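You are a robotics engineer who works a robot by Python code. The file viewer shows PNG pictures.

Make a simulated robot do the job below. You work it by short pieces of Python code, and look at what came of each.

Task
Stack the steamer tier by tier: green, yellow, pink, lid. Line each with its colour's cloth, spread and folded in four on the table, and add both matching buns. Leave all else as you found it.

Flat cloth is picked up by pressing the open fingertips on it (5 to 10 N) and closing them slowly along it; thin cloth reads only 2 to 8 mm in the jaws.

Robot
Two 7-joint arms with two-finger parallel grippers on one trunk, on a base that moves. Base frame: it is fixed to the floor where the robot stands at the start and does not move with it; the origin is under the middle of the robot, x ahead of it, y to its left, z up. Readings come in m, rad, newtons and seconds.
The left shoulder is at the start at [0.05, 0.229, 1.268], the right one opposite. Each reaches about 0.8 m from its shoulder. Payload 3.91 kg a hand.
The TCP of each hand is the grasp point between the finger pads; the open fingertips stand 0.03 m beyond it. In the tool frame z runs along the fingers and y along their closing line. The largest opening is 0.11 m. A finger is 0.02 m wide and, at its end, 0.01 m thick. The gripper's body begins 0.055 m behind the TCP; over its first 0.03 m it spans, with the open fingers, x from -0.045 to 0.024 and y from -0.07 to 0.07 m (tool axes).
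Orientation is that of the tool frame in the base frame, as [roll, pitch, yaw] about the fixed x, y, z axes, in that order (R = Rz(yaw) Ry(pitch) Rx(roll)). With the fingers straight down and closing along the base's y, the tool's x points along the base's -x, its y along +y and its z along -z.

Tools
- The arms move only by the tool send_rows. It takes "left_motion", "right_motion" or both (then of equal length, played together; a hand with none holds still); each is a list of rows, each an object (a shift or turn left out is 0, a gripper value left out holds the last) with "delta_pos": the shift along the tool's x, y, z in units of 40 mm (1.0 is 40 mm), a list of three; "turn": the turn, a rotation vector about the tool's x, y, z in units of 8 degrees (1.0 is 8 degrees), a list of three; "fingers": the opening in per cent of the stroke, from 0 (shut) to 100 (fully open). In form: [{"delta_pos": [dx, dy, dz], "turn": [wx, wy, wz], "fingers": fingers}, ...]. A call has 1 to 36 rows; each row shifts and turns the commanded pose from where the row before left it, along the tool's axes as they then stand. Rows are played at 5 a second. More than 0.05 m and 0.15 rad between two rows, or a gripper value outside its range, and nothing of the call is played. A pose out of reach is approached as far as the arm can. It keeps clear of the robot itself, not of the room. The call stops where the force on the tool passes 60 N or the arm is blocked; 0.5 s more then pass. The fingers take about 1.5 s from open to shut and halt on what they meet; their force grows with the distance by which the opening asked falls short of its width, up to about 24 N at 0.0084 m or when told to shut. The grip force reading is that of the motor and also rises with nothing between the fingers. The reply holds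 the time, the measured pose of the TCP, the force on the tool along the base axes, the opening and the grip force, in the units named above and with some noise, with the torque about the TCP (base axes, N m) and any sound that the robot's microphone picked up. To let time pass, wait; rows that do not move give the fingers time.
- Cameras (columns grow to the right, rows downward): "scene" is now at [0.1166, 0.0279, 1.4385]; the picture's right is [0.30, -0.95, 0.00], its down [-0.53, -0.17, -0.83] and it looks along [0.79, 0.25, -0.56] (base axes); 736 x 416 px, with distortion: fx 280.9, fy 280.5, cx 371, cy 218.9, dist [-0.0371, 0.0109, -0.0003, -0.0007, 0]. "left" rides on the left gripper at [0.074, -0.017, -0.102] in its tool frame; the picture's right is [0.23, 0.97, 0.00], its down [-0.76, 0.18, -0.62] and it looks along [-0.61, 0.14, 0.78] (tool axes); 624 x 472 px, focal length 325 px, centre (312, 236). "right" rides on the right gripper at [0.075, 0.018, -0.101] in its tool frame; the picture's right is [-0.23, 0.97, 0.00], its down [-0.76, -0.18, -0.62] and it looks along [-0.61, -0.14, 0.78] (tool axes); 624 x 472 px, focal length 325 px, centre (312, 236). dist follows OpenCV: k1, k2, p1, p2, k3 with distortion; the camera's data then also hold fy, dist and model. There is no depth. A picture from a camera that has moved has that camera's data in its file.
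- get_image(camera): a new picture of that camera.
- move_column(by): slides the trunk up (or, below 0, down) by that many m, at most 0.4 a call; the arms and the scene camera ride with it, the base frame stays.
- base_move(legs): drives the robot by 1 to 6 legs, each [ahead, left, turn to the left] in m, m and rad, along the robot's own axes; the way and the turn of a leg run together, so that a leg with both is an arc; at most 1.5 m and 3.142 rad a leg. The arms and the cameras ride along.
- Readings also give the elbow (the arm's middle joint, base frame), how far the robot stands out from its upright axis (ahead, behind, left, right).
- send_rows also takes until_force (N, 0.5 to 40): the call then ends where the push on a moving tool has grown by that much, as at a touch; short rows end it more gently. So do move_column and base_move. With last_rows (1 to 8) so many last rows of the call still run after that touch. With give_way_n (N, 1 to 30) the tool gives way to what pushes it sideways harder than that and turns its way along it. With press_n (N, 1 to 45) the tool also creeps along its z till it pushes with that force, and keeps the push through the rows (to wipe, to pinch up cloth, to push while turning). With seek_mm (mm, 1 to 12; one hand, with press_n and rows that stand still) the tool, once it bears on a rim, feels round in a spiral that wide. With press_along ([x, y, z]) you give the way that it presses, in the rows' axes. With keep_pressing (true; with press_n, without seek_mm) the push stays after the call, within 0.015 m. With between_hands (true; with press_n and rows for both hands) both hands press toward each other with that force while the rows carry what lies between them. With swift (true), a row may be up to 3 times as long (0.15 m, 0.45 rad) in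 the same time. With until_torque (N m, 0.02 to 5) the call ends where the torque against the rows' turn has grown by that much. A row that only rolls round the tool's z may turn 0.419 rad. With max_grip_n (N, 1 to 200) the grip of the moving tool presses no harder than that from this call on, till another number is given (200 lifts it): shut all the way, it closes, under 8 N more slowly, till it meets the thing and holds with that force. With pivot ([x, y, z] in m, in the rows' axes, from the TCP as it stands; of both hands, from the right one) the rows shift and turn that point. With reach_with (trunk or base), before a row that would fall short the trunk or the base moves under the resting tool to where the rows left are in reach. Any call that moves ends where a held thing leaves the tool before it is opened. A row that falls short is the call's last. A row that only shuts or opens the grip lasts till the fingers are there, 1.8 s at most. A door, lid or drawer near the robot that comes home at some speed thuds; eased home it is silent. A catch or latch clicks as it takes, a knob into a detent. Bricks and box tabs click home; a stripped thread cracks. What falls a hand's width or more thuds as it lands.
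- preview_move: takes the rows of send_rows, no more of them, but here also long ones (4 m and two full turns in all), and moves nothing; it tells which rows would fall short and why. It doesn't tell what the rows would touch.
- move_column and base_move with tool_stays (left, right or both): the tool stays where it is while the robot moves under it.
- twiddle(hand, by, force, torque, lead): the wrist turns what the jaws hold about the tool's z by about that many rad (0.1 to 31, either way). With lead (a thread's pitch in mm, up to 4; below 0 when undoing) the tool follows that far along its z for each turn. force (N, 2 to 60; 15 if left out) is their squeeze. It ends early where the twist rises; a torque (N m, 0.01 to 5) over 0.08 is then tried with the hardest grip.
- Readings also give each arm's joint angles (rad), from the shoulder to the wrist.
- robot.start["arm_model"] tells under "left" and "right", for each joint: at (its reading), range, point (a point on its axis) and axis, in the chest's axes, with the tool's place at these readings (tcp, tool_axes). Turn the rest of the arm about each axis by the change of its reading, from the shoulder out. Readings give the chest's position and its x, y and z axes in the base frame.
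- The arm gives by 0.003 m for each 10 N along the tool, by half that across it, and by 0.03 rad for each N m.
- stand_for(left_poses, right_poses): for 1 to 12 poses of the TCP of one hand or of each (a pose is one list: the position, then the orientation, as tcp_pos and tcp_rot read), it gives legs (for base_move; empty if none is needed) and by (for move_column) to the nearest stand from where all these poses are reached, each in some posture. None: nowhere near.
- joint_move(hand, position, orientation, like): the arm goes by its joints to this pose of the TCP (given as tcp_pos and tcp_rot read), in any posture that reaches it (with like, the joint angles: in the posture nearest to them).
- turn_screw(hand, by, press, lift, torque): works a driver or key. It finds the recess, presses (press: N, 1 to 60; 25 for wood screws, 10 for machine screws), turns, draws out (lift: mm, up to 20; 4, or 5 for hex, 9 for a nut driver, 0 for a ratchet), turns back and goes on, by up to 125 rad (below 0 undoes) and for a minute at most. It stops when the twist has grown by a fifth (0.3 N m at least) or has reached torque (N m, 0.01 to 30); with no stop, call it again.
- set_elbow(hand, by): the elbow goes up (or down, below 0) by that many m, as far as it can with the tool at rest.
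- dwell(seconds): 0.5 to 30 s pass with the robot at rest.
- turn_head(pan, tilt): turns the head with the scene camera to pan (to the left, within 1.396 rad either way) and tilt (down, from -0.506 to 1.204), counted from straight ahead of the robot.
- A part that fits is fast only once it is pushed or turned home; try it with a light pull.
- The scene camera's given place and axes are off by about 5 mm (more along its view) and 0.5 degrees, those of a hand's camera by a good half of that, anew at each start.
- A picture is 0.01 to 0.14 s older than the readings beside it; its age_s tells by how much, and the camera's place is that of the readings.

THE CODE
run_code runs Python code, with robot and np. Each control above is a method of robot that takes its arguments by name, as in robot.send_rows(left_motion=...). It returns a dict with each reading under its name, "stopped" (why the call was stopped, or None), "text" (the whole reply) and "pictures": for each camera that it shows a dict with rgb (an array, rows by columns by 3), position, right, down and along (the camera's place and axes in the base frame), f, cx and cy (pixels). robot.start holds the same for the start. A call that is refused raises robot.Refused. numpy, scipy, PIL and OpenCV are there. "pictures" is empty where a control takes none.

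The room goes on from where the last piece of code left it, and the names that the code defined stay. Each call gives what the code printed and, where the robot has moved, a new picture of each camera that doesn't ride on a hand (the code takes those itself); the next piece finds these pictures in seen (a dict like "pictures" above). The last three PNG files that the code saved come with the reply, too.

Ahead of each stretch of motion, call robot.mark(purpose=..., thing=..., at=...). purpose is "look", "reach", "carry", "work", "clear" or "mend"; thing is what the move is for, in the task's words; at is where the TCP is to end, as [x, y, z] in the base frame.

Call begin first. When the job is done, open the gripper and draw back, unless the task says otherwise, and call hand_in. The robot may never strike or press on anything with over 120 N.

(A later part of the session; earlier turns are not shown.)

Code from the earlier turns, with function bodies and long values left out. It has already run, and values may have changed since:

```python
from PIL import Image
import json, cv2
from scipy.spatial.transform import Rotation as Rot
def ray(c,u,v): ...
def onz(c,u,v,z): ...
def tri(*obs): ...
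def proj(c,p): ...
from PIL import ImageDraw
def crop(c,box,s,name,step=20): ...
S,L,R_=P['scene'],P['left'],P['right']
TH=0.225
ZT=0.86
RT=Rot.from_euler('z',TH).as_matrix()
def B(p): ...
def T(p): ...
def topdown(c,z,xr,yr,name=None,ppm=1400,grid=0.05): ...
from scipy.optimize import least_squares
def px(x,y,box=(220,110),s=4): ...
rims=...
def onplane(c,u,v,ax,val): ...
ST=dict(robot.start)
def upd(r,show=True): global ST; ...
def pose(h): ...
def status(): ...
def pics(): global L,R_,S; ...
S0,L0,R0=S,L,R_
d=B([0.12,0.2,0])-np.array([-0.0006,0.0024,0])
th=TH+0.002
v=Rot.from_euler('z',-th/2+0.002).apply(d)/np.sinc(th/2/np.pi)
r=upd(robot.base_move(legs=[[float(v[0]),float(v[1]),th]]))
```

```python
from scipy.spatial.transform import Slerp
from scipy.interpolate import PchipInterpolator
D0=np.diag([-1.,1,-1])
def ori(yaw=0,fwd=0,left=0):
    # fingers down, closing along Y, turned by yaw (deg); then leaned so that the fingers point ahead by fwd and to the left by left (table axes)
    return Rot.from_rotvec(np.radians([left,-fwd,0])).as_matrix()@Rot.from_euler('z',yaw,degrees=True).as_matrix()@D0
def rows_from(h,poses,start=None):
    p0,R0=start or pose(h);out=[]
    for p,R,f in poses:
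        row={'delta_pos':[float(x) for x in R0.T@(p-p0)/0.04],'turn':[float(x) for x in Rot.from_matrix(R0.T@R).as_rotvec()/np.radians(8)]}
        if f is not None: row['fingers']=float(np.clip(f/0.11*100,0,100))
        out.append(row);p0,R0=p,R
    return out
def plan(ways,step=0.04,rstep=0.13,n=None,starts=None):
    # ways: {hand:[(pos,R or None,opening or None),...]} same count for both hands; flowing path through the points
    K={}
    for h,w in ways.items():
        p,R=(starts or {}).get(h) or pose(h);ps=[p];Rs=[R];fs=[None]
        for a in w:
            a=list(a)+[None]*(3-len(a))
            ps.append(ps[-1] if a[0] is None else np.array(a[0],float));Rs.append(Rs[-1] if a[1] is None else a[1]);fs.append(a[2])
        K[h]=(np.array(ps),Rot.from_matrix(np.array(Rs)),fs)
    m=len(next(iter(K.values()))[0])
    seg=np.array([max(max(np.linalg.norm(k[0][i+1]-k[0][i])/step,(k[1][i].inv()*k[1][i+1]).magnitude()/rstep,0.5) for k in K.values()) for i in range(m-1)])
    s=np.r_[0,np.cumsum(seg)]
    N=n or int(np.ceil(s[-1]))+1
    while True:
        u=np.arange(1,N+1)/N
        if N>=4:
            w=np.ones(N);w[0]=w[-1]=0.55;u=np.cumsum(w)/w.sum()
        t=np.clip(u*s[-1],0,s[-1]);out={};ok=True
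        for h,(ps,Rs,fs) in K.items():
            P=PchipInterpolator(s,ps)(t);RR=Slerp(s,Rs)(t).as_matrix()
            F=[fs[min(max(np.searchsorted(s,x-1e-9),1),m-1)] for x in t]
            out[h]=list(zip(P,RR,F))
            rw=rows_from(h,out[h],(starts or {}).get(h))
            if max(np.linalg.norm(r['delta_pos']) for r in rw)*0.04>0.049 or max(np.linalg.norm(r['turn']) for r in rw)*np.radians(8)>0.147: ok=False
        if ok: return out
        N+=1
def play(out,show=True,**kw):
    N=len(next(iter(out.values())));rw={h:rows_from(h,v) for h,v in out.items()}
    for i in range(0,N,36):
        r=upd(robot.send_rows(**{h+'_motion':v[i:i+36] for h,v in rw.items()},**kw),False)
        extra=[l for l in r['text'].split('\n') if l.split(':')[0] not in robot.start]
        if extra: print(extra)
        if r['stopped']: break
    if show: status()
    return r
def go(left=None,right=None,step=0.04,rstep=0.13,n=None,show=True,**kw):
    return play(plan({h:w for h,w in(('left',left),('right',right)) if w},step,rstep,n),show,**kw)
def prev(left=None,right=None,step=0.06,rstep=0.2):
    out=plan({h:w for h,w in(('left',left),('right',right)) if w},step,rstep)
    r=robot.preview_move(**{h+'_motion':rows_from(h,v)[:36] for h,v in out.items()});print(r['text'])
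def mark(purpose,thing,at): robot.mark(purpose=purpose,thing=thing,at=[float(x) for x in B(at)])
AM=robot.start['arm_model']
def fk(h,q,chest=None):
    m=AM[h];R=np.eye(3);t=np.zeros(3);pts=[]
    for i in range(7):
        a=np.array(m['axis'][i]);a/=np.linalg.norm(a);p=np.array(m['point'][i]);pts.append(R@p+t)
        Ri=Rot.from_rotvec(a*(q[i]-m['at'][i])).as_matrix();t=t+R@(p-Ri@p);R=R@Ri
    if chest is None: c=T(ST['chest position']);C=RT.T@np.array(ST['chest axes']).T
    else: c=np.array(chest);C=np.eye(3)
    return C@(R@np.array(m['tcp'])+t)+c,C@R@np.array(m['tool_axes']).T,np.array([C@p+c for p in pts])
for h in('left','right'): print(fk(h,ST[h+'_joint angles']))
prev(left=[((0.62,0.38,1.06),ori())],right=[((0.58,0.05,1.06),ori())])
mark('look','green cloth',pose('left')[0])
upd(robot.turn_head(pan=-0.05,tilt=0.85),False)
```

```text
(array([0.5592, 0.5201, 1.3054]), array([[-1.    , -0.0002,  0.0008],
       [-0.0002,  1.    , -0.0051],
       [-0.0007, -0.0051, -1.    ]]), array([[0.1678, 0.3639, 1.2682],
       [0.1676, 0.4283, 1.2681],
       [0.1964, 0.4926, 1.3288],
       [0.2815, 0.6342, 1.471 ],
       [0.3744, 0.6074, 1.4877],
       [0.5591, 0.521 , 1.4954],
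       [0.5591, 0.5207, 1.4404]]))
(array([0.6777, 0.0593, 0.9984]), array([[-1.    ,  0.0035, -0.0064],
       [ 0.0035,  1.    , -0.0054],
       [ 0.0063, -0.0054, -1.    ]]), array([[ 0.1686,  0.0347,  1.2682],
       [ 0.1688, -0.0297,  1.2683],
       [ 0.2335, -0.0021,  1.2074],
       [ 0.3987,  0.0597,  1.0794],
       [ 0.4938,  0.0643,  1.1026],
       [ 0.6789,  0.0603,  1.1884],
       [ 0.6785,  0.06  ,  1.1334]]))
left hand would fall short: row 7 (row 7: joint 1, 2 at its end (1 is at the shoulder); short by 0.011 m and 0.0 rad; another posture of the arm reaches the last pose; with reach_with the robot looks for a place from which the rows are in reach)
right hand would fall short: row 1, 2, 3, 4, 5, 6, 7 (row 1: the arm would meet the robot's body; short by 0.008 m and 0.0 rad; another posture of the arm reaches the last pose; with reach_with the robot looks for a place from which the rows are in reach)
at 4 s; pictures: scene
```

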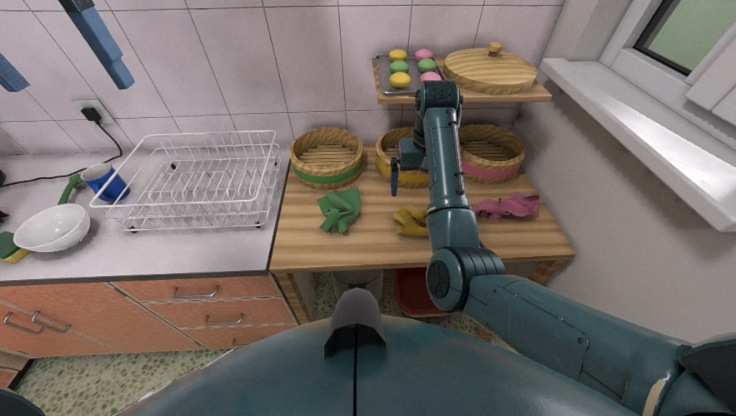

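```python
def ik(h,p,R,q0,chest=None,wq=0.02,elb=None):
    lo,hi=np.array(AM[h]['range']).T
    def res(q):
        pp,RR,pts=fk(h,q,chest)
        r=[(pp-p)*10,Rot.from_matrix(RR@R.T).as_rotvec()*2,wq*(q-q0)]
        if elb is not None: r.append([(pts[3][2]-elb)*2])
        return np.concatenate(r)
    f=least_squares(res,np.clip(q0,lo+.03,hi-.03),bounds=(lo+.02,hi-.02),max_nfev=60)
    pp,RR,pts=fk(h,f.x,chest)
    return f.x,round(float(np.linalg.norm(pp-p)),4),round(float(Rot.from_matrix(RR@R.T).magnitude()),3),pts
ch=[0.25,0.2,1.268]
for h,y in(('left',0.38),('right',0.12)):
  for p in ([0.6,y,0.89],[0.8,y,0.89],[0.62,y,1.15]):
    for ez in (1.1,1.2,1.3,1.4):
        q0=np.array([0.3,1.0,0.5 if h=='left' else -0.5,1.3,1.0 if h=='left' else -1.0,-1.2,0])
        q,e,er,pts=ik(h,np.array(p),ori(),q0,ch,0.005,ez);print(h,p,ez,q.round(2),e,er,pts[3].round(2))
```

```text
left [0.6, 0.38, 0.89] 1.1 [ 0.7   0.81 -1.21  2.02  0.93 -1.54  1.11] 0.0 0.0 [0.45 0.64 1.1 ]
left [0.6, 0.38, 0.89] 1.2 [ 1.29  0.82 -1.91  2.02  1.14 -1.19  1.32] 0.0 0.0 [0.52 0.64 1.2 ]
left [0.6, 0.38, 0.89] 1.3 [ 1.75  0.56 -2.49  2.02  1.3  -0.77  1.51] 0.0 0.0 [0.57 0.58 1.3 ]
left [0.6, 0.38, 0.89] 1.4 [ 1.79  0.51 -2.55  2.03  1.33 -0.72  1.52] 0.003 0.004 [0.57 0.57 1.31]
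left [0.8, 0.38, 0.89] 1.1 [ 0.92  0.39 -1.01  1.13  0.92 -1.54  0.58] 0.0 0.0 [0.54 0.53 1.1 ]
left [0.8, 0.38, 0.89] 1.2 [ 1.35  0.45 -1.83  1.13  1.54 -1.16  0.72] 0.0 0.0 [0.58 0.55 1.2 ]
left [0.8, 0.38, 0.89] 1.3 [ 1.67  0.24 -2.55  1.14  2.21 -0.8   0.59] 0.0007 0.002 [0.6  0.49 1.28]
left [0.8, 0.38, 0.89] 1.4 [ 1.68  0.24 -2.55  1.17  2.19 -0.79  0.61] 0.0043 0.011 [0.6  0.49 1.29]
left [0.62, 0.38, 1.15] 1.1 [ 1.25  0.79 -0.95  2.14  1.58 -1.99  1.28] 0.004 0.029 [0.52 0.64 1.21]
left [0.62, 0.38, 1.15] 1.2 [ 1.3   0.79 -0.99  2.13  1.6  -1.99  1.29] 0.0006 0.004 [0.52 0.64 1.22]
left [0.62, 0.38, 1.15] 1.3 [ 1.71  0.89 -1.48  2.13  1.75 -1.69  1.26] 0.0 0.0 [0.51 0.66 1.3 ]
left [0.62, 0.38, 1.15] 1.4 [ 2.23  0.81 -2.09  2.13  1.95 -1.35  1.16] 0.0 0.0 [0.48 0.64 1.4 ]
right [0.6, 0.12, 0.89] 1.1 [ 0.91  0.53 -1.46  1.91  0.96 -1.54  1.36] 0.0 0.0 [ 0.52 -0.17  1.1 ]
right [0.6, 0.12, 0.89] 1.2 [ 1.36  0.48 -1.97  1.91  1.2  -1.18  1.55] 0.0 0.0 [ 0.58 -0.15  1.2 ]
right [0.6, 0.12, 0.89] 1.3 [ 1.72  0.22 -2.42  1.91  1.42 -0.76  1.69] 0.0 0.0 [ 0.6  -0.09  1.3 ]
right [0.6, 0.12, 0.89] 1.4 [ 1.83  0.1  -2.55  1.92  1.52 -0.6   1.71] 0.0029 0.002 [ 0.6  -0.05  1.33]
right [0.8, 0.12, 0.89] 1.1 [ 0.96  0.15 -1.05  1.    0.85 -1.55  0.69] 0.0 0.0 [ 0.56 -0.06  1.1 ]
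right [0.8, 0.12, 0.89] 1.2 [ 1.37  0.19 -1.9   1.    1.6  -1.16  0.83] 0.0 0.0 [ 0.6  -0.07  1.2 ]
right [0.8, 0.12, 0.89] 1.3 [ 1.64 -0.   -2.55  1.01  2.29 -0.84  0.7 ] 0.0013 0.004 [ 0.61 -0.02  1.27]
right [0.8, 0.12, 0.89] 1.4 [ 1.65  0.01 -2.55  1.05  2.27 -0.82  0.72] 0.0054 0.015 [ 0.61 -0.02  1.28]
right [0.62, 0.12, 1.15] 1.1 [ 1.32  0.47 -1.06  2.03  1.53 -1.99  1.49] 0.004 0.029 [ 0.58 -0.15  1.21]
right [0.62, 0.12, 1.15] 1.2 [ 1.36  0.47 -1.1   2.02  1.56 -1.99  1.5 ] 0.0006 0.005 [ 0.58 -0.15  1.22]
right [0.62, 0.12, 1.15] 1.3 [ 1.68  0.55 -1.45  2.01  1.73 -1.69  1.48] 0.0 0.0 [ 0.57 -0.17  1.3 ]
right [0.62, 0.12, 1.15] 1.4 [ 2.09  0.52 -1.89  2.01  1.96 -1.34  1.38] 0.0 0.0 [ 0.55 -0.17  1.4 ]
at 4 s; pictures: none, as the robot has not moved
```

```python
def jpath(h,q1):
    q0=np.array(ST[h+'_joint angles'])
    for s in np.linspace(0,1,7):
        p,R,pts=fk(h,q0+(q1-q0)*s);print('  ',p.round(2),R[:,2].round(1),'elb',pts[3].round(2),'wr',pts[5].round(2))
tl=np.array([0.66,0.33,1.04]);tr=np.array([0.64,0.08,1.04])
ql,*e=ik('left',tl,ori(),np.array([1.4,0.7,-1.6,1.5,1.4,-1.4,1.]),None,0.005,1.3);print(ql,e[:2]);jpath('left',ql)
qr,*e=ik('right',tr,ori(),np.array([1.4,0.5,-1.6,1.5,1.4,-1.4,1.]),None,0.005,1.27);print(qr,e[:2]);jpath('right',qr)
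```

```text
[ 1.7033  0.4249 -1.9123  1.3374  1.7599 -1.3231  0.8655] [0.0, 0.0]
   [0.56 0.52 1.31] [ 0. -0. -1.] elb [0.28 0.63 1.47] wr [0.56 0.52 1.5 ]
   [0.52 0.67 1.28] [ 0.1 -0.2 -1. ] elb [0.2  0.7  1.41] wr [0.5  0.7  1.46]
   [0.5  0.72 1.17] [ 0.2 -0.4 -0.9] elb [0.17 0.73 1.32] wr [0.47 0.79 1.34]
   [0.54 0.65 1.06] [ 0.1 -0.5 -0.8] elb [0.22 0.73 1.23] wr [0.52 0.76 1.22]
   [0.59 0.52 1.01] [-0.1 -0.6 -0.8] elb [0.31 0.69 1.19] wr [0.6  0.63 1.16]
   [0.63 0.39 1.01] [-0.1 -0.4 -0.9] elb [0.4  0.63 1.22] wr [0.66 0.47 1.18]
   [0.66 0.33 1.04] [ 0.  0. -1.] elb [0.46 0.54 1.3 ] wr [0.66 0.33 1.23]
[ 1.5874  0.4736 -1.7173  1.439   1.6038 -1.4351  0.9646] [0.0, 0.0]
   [0.68 0.06 1.  ] [-0. -0. -1.] elb [0.4  0.06 1.08] wr [0.68 0.06 1.19]
   [0.73 0.1  1.09] [ 0.3  0.  -1. ] elb [0.43 0.03 1.11] wr [0.67 0.09 1.27]
   [0.74 0.14 1.14] [ 0.4  0.1 -0.9] elb [ 0.45 -0.01  1.14] wr [0.65 0.13 1.31]
   [0.73 0.17 1.15] [ 0.5  0.1 -0.9] elb [ 0.46 -0.04  1.17] wr [0.64 0.15 1.32]
   [0.7  0.17 1.13] [ 0.4  0.1 -0.9] elb [ 0.47 -0.08  1.2 ] wr [0.63 0.16 1.3 ]
   [0.67 0.14 1.08] [ 0.2  0.  -1. ] elb [ 0.47 -0.12  1.24] wr [0.63 0.13 1.27]
   [0.64 0.08 1.04] [-0. -0. -1.] elb [ 0.45 -0.15  1.27] wr [0.64 0.08 1.23]
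at 4 s; pictures: none, as the robot has not moved
```

```python
def eul(R): return [float(x) for x in Rot.from_matrix(RT@R).as_euler('xyz')]
tl=np.array([0.67,0.31,1.06])
ql,*e=ik('left',tl,ori(),np.array([1.4,0.7,-1.6,1.5,1.4,-1.4,1.]),None,0.005,1.3)
mark('reach','green cloth',tl)
r=upd(robot.joint_move(hand='left',position=[float(x) for x in B(tl)],orientation=eul(ori()),like=[float(x) for x in ql]))
mark('reach','green cloth',pose('right')[0])
r=upd(robot.set_elbow(hand='right',by=0.16))
pics()
Image.fromarray(L['rgb']).save('l.png');Image.fromarray(R_['rgb']).save('r.png')
```

```text
t 8.8 stopped None base [0.1197 0.1947] 0.002 chest z 1.2677
  left [0.6705 0.3101 1.0602] z [ 0. -0. -1.] y [ 0.  1. -0.] open 0.11 gf 0.0 F [ 0.1  0.1 -0.1] elb [0.463 0.524 1.29 ] q [ 1.66  0.38 -1.78  1.26  1.7  -1.43  0.86]
  right [0.6778 0.059  0.9988] z [-0.01 -0.   -1.  ] y [ 0.  1. -0.] open 0.11 gf 0.1 F [-0.3 -0.1 -0.1] elb [0.399 0.059 1.079] q [ 0.82 -0.3   0.14  1.22 -0.35 -2.01 -0.02]
t 9.2 stopped None base [0.1197 0.1947] 0.002 chest z 1.2677
  left [0.6703 0.3102 1.06  ] z [ 0. -0. -1.] y [ 0.  1. -0.] open 0.11 gf 0.1 F [0.1 0.1 0.1] elb [0.462 0.524 1.289] q [ 1.66  0.38 -1.78  1.26  1.7  -1.43  0.86]
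  right [0.678 0.059 0.999] z [-0.01 -0.   -1.  ] y [ 0.  1. -0.] open 0.11 gf 0.1 F [-0.4  0.1 -0.2] elb [0.399 0.059 1.079] q [ 0.82 -0.3   0.14  1.22 -0.35 -2.01 -0.02]
at 9 s; pictures: scene, l.png, r.png
```

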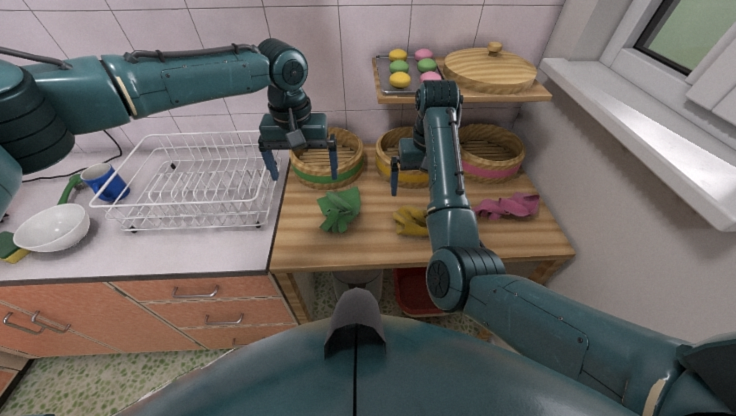

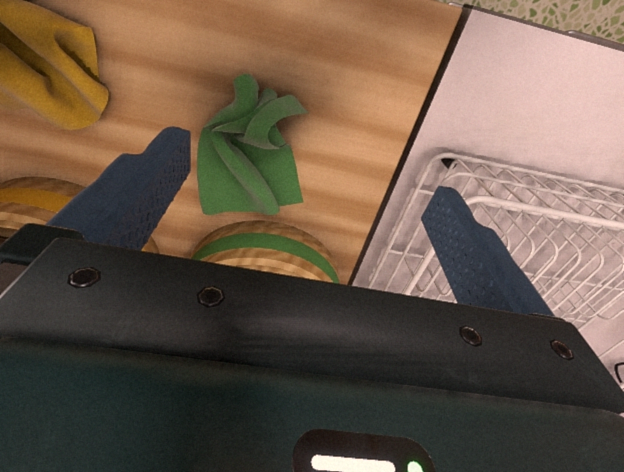

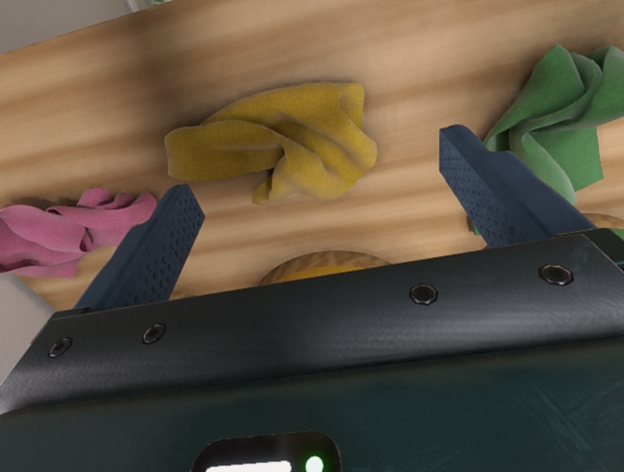

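```python
print(r['text'][:200])
tr=np.array([0.61,0.05,1.04])
qr,*e=ik('right',tr,ori(),np.array([1.4,0.5,-1.6,1.5,1.4,-1.4,1.]),None,0.005,1.26);print(qr,e[:2]);jpath('right',qr)
mark('reach','green cloth',tr)
r=upd(robot.joint_move(hand='right',position=[float(x) for x in B(tr)],orientation=eul(ori()),like=[float(x) for x in qr]))
R1=R_;L1=L
pics()
crop(L,(170,50,330,240),5,'l.png');crop(R1,(460,20,624,240),5,'r.png')
Image.fromarray(R_['rgb']).save('r2.png')
```

```text
clock: 9.2
left_tcp_pos: [0.5842, 0.4519, 1.06]
left_tcp_rot: [-3.139, 0.003, -2.92]
left_wrist_force: [0.1, 0.1, 0.1]
left_moment: [-0.01, 0.01, 0.0]
left_opening: 0.11
left_gripper_force: 0.1
left_j
[ 1.5482  0.6152 -1.6572  1.6191  1.5474 -1.4724  1.0084] [0.0, 0.0]
   [0.68 0.06 1.  ] [-0. -0. -1.] elb [0.4  0.06 1.08] wr [0.68 0.06 1.19]
   [0.73 0.08 1.09] [ 0.3 -0.  -1. ] elb [0.43 0.02 1.1 ] wr [0.67 0.08 1.27]
   [0.74 0.11 1.15] [ 0.5  0.  -0.9] elb [ 0.45 -0.02  1.13] wr [0.65 0.11 1.32]
   [0.73 0.14 1.16] [ 0.5  0.1 -0.9] elb [ 0.46 -0.06  1.16] wr [0.63 0.13 1.33]
   [0.7  0.14 1.14] [ 0.4  0.1 -0.9] elb [ 0.46 -0.11  1.2 ] wr [0.62 0.13 1.31]
   [0.66 0.11 1.09] [ 0.3  0.  -1. ] elb [ 0.45 -0.15  1.23] wr [0.61 0.1  1.27]
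   [0.61 0.05 1.04] [-0. -0. -1.] elb [ 0.43 -0.19  1.26] wr [0.61 0.05 1.23]
t 12.8 stopped None base [0.1197 0.1947] 0.002 chest z 1.2685
  left [0.6702 0.3103 1.0599] z [ 0. -0. -1.] y [ 0.  1. -0.] open 0.11 gf 0.1 F [ 0.1  0.2 -0.2] elb [0.462 0.524 1.29 ] q [ 1.66  0.38 -1.78  1.26  1.7  -1.43  0.86]
  right [0.6097 0.0499 1.0396] z [-0.  0. -1.] y [0. 1. 0.] open 0.11 gf 0.0 F [0.1 0.2 0. ] elb [ 0.434 -0.192  1.263] q [ 1.56  0.62 -1.68  1.62  1.56 -1.46  1.01]
at 13 s; pictures: scene, l.png, r.png, r2.png
```

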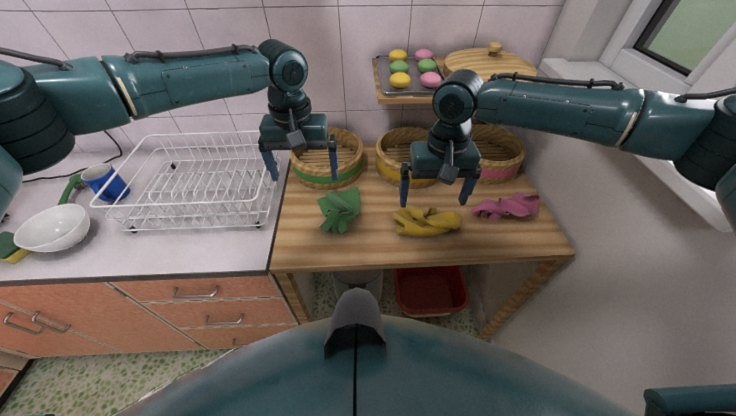

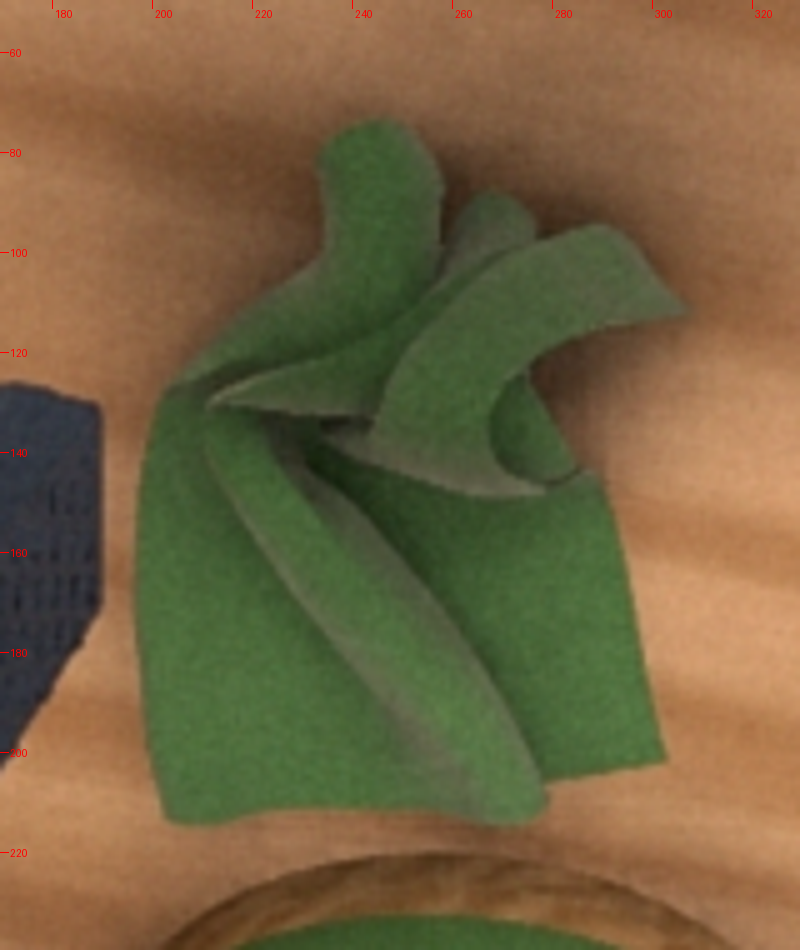

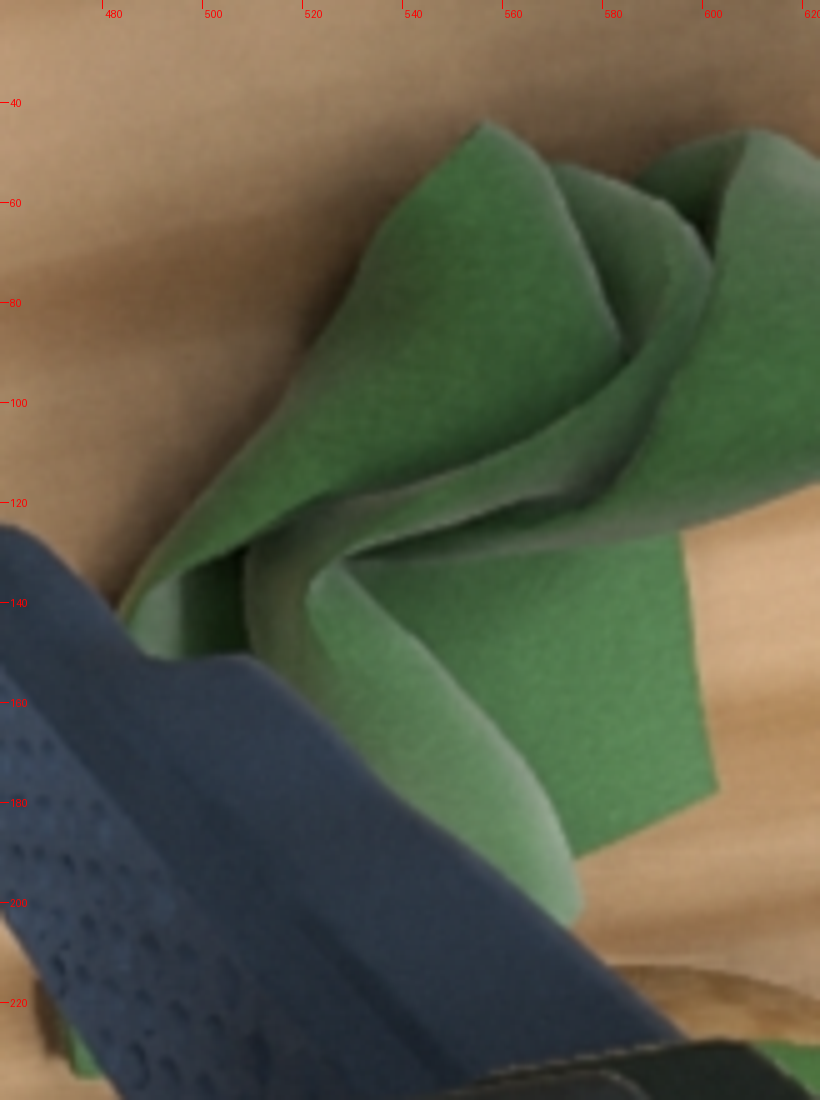

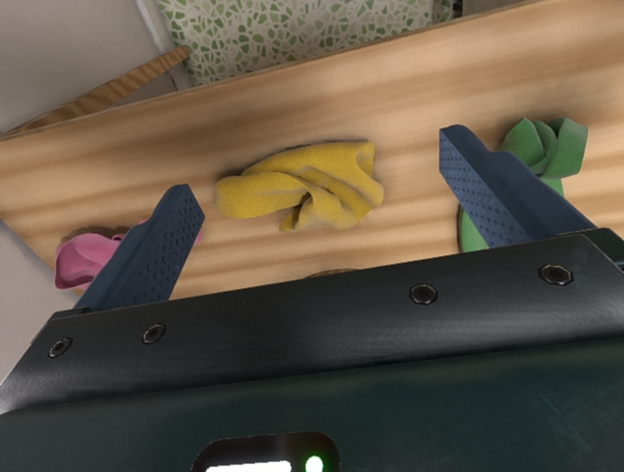

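```python
def triT(*o):
    p,e=tri(*o);return T(p),e
print('A',triT((L,302,202),(R1,603,177),(L0,364,207)))
print('B',triT((L,203,213),(R1,475,235),(L0,309,223)))
print('C',triT((L,307,112),(R_,587,127),(L0,361,159)))
print('pleat',triT((L,275,211),(R1,574,202),(L0,349,216)))
mark('reach','green cloth',[0.79,0.31,1.06])
r=upd(robot.base_move(legs=[[0.12,0,0]],tool_stays='right'))
L2,R2,S2=L,R_,S
pics()
topdown(L,ZT,(0.6,0.9),(0.1,0.42),'l.png',ppm=3000,grid=0.02);topdown(L2,ZT,(0.6,0.9),(0.1,0.42),'l2.png',ppm=3000,grid=0.02)
Image.fromarray(L['rgb']).save('l3.png')
```

```text
A (array([0.8277, 0.3292, 0.7987]), [0.0024, 0.0008, 0.0024])
B (array([0.8705, 0.2045, 0.8041]), [0.001, 0.0019, 0.0016])
C (array([0.7075, 0.3089, 0.8173]), [0.0038, 0.0055, 0.0041])
pleat (array([0.8408, 0.2959, 0.8137]), [0.0034, 0.0012, 0.0032])
t 15.7 stopped None base [0.2389 0.198 ] 0.003 chest z 1.2682
  left [0.7901 0.3105 1.0595] z [ 0. -0. -1.] y [ 0.01  1.   -0.  ] open 0.11 gf 0.1 F [ 0.   0.1 -0.2] elb [0.582 0.524 1.289] q [ 1.66  0.38 -1.78  1.26  1.7  -1.43  0.86]
  right [0.6098 0.0503 1.0397] z [-0.  0. -1.] y [-0.  1.  0.] open 0.11 gf 0.1 F [ 0.4 -0.2 -0.4] elb [ 0.521 -0.235  1.264] q [ 1.57  0.79 -1.7   2.12  1.5  -1.46  1.34]
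at 16 s; pictures: scene, l.png, l2.png, l3.png
```

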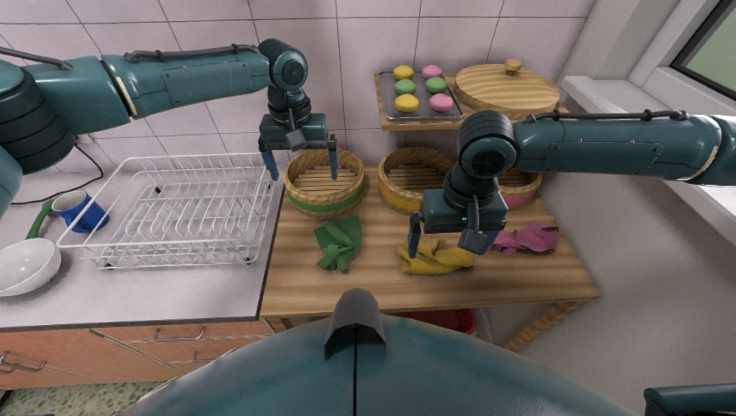

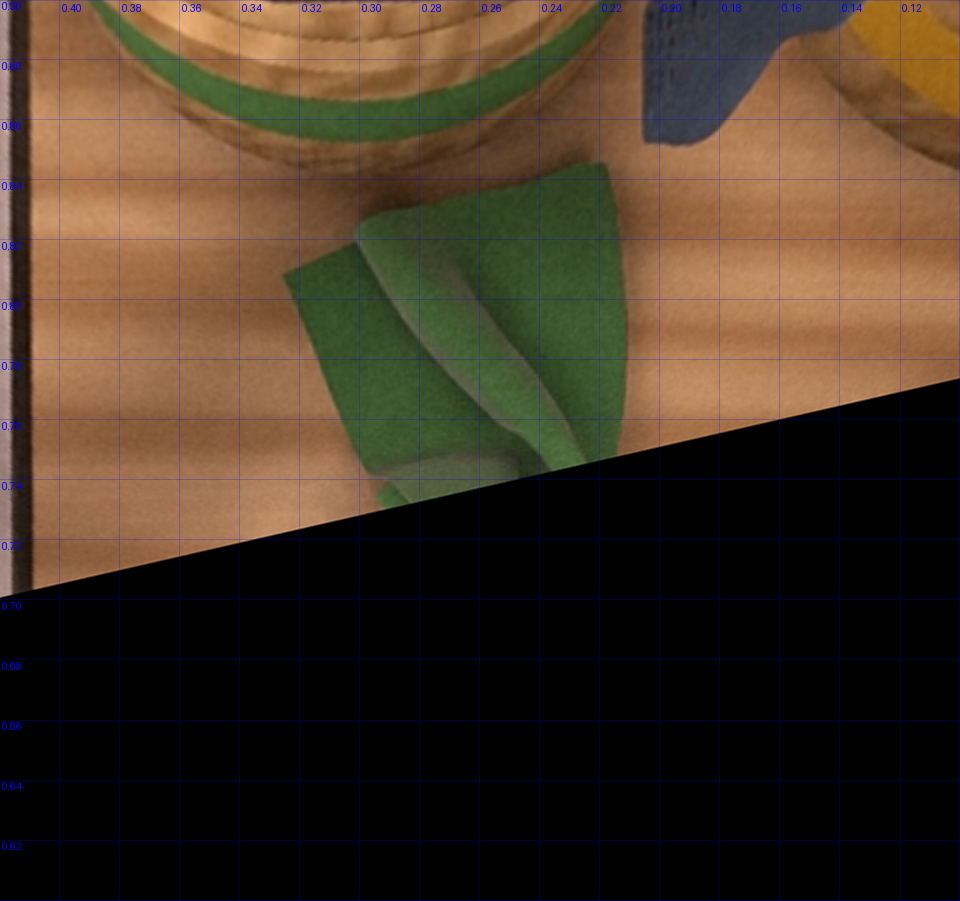

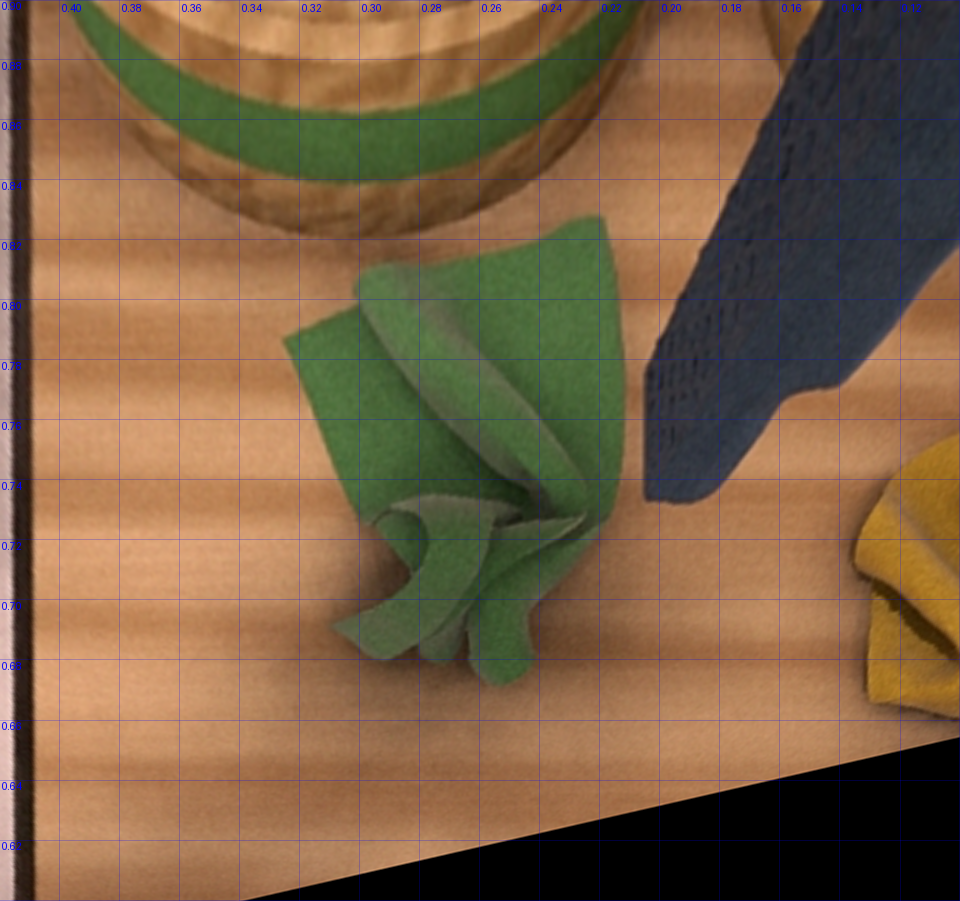

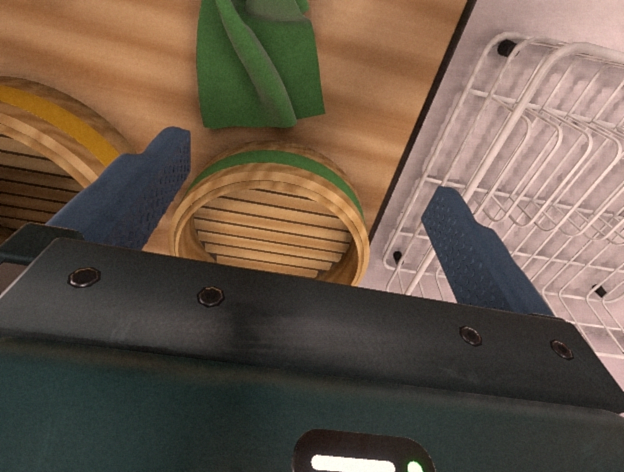

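```python
L3,R3,S3=L,R_,S
print('A',triT((L2,302,202),(L3,325,113)),'B',triT((L2,203,213),(L3,204,127)))
crop(S3,(250,40,620,330),4,'s3.png');crop(S2,(250,20,620,310),4,'s2.png')
topdown(S3,0.80,(0.55,1.2),(-0.45,0.48),'s.png')
```

```text
A (array([0.8278, 0.3322, 0.7968]), [0.0006, 0.0006]) B (array([0.8711, 0.2048, 0.8025]), [0.0003, 0.0003])
at 16 s; pictures: s3.png, s2.png, s.png
```

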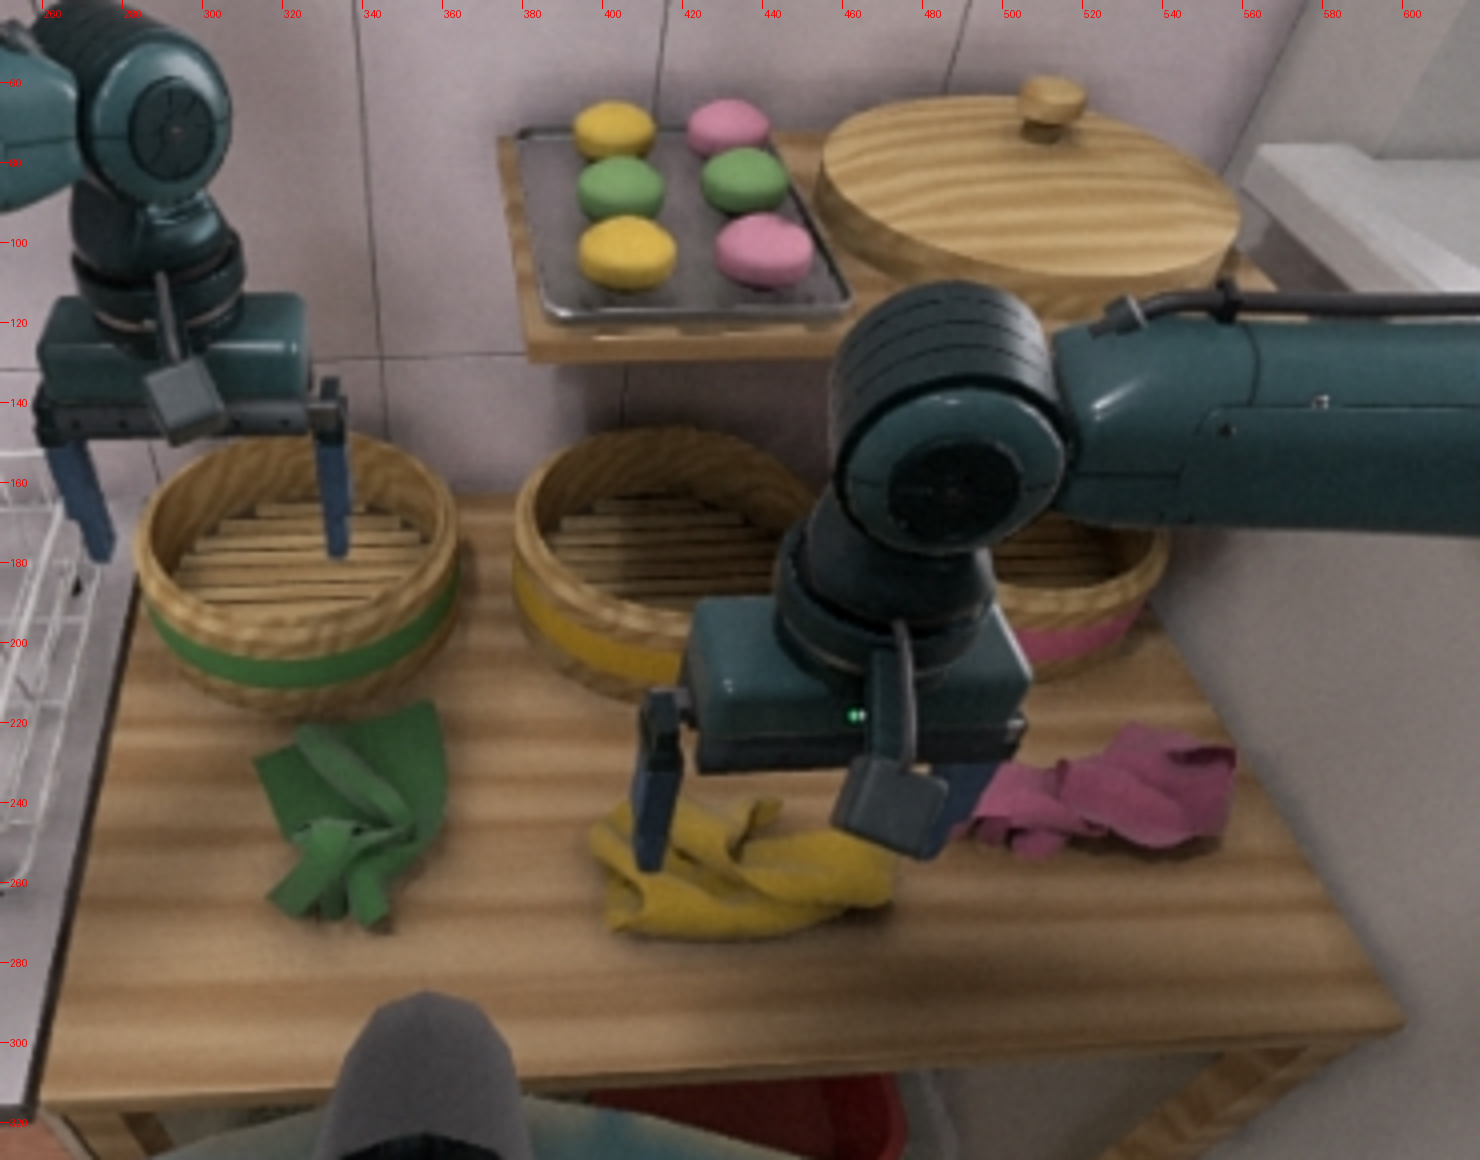

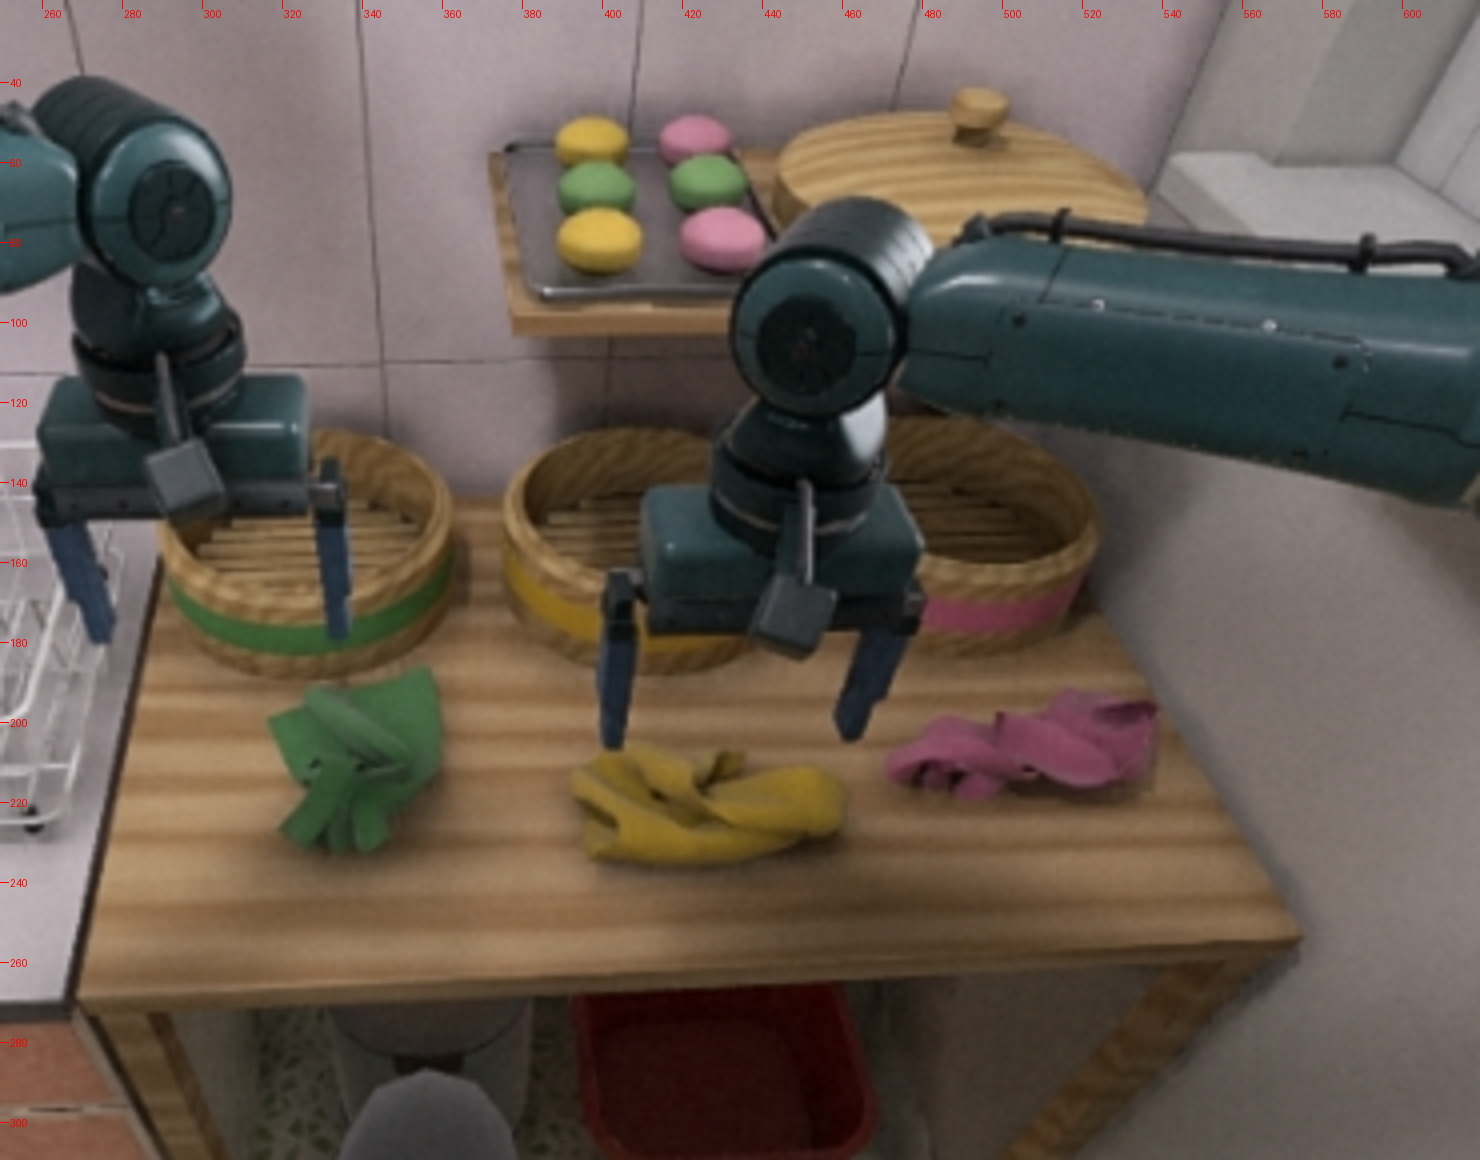

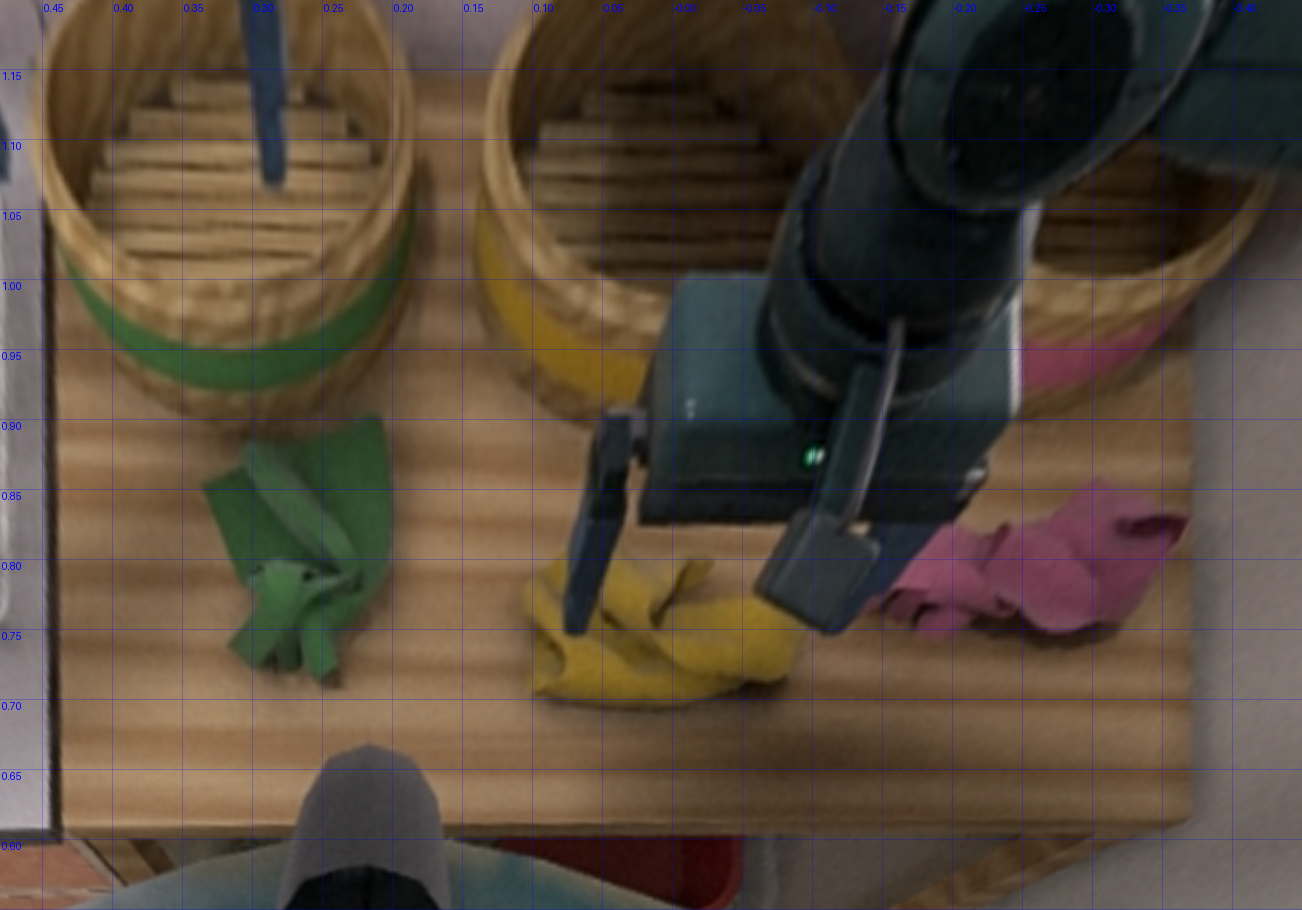

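```python
c0=lambda x,y:px(x,y,(220,110),4);c2=lambda x,y:px(x,y,(250,20),4);c3=lambda x,y:px(x,y,(250,40),4)
OBS={
'A':[('s',S0,c0(293,558)),('s',S2,c2(268,722)),('s',S3,c3(252,764)),('l',L0,(364.3,207)),('l',L2,(302.5,201.7)),('l',L3,(325,113)),('r',R1,(603,177.5))],
'B':[('s',S0,c0(443,525)),('s',S2,c2(432,668)),('s',S3,c3(432,703)),('l',L0,(308.5,223.5)),('l',L2,(202.5,213.5)),('l',L3,(204,127)),('r',R1,(475,235))],
'FL':[('s',S0,c0(52,772)),('s',S2,c2(78,997)),('s',S3,c3(42,1100)),('l',L0,(434,94.5))],
'FR':[('s',S0,c0(1218,838)),('s',S2,c2(1299,934)),('s',S3,c3(1402,1018)),('r',R0,(256,205))],
'shFL':[('s',S0,c0(495,228)),('s',S2,c2(513,317)),('s',S3,c3(530,340))],
'shBL':[('s',S2,c2(488,153)),('s',S3,c3(497,137))],
'knob':[('s',S0,c0(905,86)),('s',S2,c2(980,96)),('s',S3,c3(1053,88))],
'sill':[('s',S0,c0(1093,138)),('s',S2,c2(1170,155)),('s',S3,c3(1258,146))],
}
def tip(p,sg): return B(np.array(p)+[-0.008,sg*0.06,-0.03])
FIX=[(S2,c2(101,642),tip([0.6702,0.3103,1.0599],1)),(S2,c2(338,637),tip([0.6702,0.3103,1.0599],-1)),(S2,c2(613,747),tip([0.6097,0.0499,1.0396],1)),(S2,c2(852,740),tip([0.6097,0.0499,1.0396],-1)),(S3,c3(651,869),tip([0.6098,0.0503,1.0397],1)),(S3,c3(100,561),tip([0.7901,0.3105,1.0595],1)),(S3,c3(337,557),tip([0.7901,0.3105,1.0595],-1))]
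def adj(c,e):
    M=np.array([c['right'],c['down'],c['along']]).T;M2=M@Rot.from_rotvec(e[3:]).as_matrix()
    return {**c,'position':np.array(c['position'])+M@e[:3],'right':M2[:,0],'down':M2[:,1],'along':M2[:,2]}
def bundle():
    names=list(OBS)
    x0=np.r_[np.zeros(18),np.concatenate([tri(*[(c,*uv) for _,c,uv in OBS[n]])[0] for n in names])]
    def res(x):
        E=dict(zip('slr',x[:18].reshape(3,6)));r=[]
        for n,p in zip(names,x[18:].reshape(-1,3)):
            for k,c,uv in OBS[n]: r.append((proj(adj(c,E[k]),p)[0]-uv)/(0.7 if k=='s' else 1.5))
        for c,uv,p in FIX: r.append((proj(adj(c,E['s']),p)[0]-uv)/2)
        r+= [E['s']/([.005,.005,.008]+[.009]*3),E['l']/([.003]*3+[.005]*3),E['r']/([.003]*3+[.005]*3)]
        return np.concatenate(r)
    f=least_squares(res,x0);print('rms',np.sqrt(np.mean(f.fun**2)))
    for n,p in zip(names,f.x[18:].reshape(-1,3)): print(n,T(p))
    return dict(zip('slr',f.x[:18].reshape(3,6)))
E=bundle();print(E)
```

```text
rms 0.4973834234840903
A [0.8309 0.3325 0.7988]
B [0.8717 0.2057 0.8096]
FL [0.5956 0.4342 0.7938]
FR [ 0.6004 -0.3717  0.7959]
shFL [0.877  0.1444 1.0933]
shBL [1.1391 0.1462 1.0921]
knob [ 1.0034 -0.1627  1.1708]
sill [ 1.037  -0.3279  1.123 ]
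{'s': array([ 0.0004,  0.004 , -0.0067, -0.0155,  0.0031,  0.0022]), 'l': array([-0.0015,  0.0029, -0.0013, -0.0024,  0.0039,  0.001 ]), 'r': array([ 0.0024,  0.0019,  0.0011, -0.0023,  0.0025, -0.0033])}
at 16 s; pictures: none, as the robot has not moved
```

```python
ZT=0.797
def pics():
    global S,L,R_
    g=lambda n:robot.get_image(camera=n)['pictures'][n]
    S=adj(g('scene'),E['s']);L=adj(g('left'),E['l']);R_=adj(g('right'),E['r'])
    return S,L,R_
aS0,aS2,aS3=[adj(c,E['s']) for c in(S0,S2,S3)];aL0,aL2,aL3=[adj(c,E['l']) for c in(L0,L2,L3)];aR1,aR2=[adj(c,E['r']) for c in(R1,R2)]
def fitc(c,pts,z):
    q=np.array([T(onz(c,*p,z)) for p in pts])
    return least_squares(lambda a:np.hypot(q[:,0]-a[0],q[:,1]-a[1])-a[2],[q[:,0].mean(),q[:,1].mean(),.1]).x
for z in (0.87,0.88,0.89):
  print(z,[fitc(aS0,[c0(*p) for p in pts],z) for k,pts in rims.items()])
crop(aL3,(150,120,390,300),5,'l3.png')
pics()
topdown(aL2,ZT,(0.66,0.92),(0.12,0.42),'l2.png',ppm=3000,grid=0.02)
topdown(aS2,ZT,(0.55,1.2),(-0.45,0.48),'s.png')
```

```text
0.87 [array([1.0026, 0.3053, 0.1205]), array([0.9913, 0.0193, 0.1208]), array([ 1.0018, -0.2393,  0.1194])]
0.88 [array([0.9869, 0.2999, 0.1184]), array([0.9758, 0.019 , 0.1187]), array([ 0.9861, -0.2351,  0.1173])]
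0.89 [array([0.9713, 0.2946, 0.1163]), array([0.9604, 0.0187, 0.1166]), array([ 0.9705, -0.2309,  0.1152])]
at 16 s; pictures: l3.png, l2.png, s.png
```

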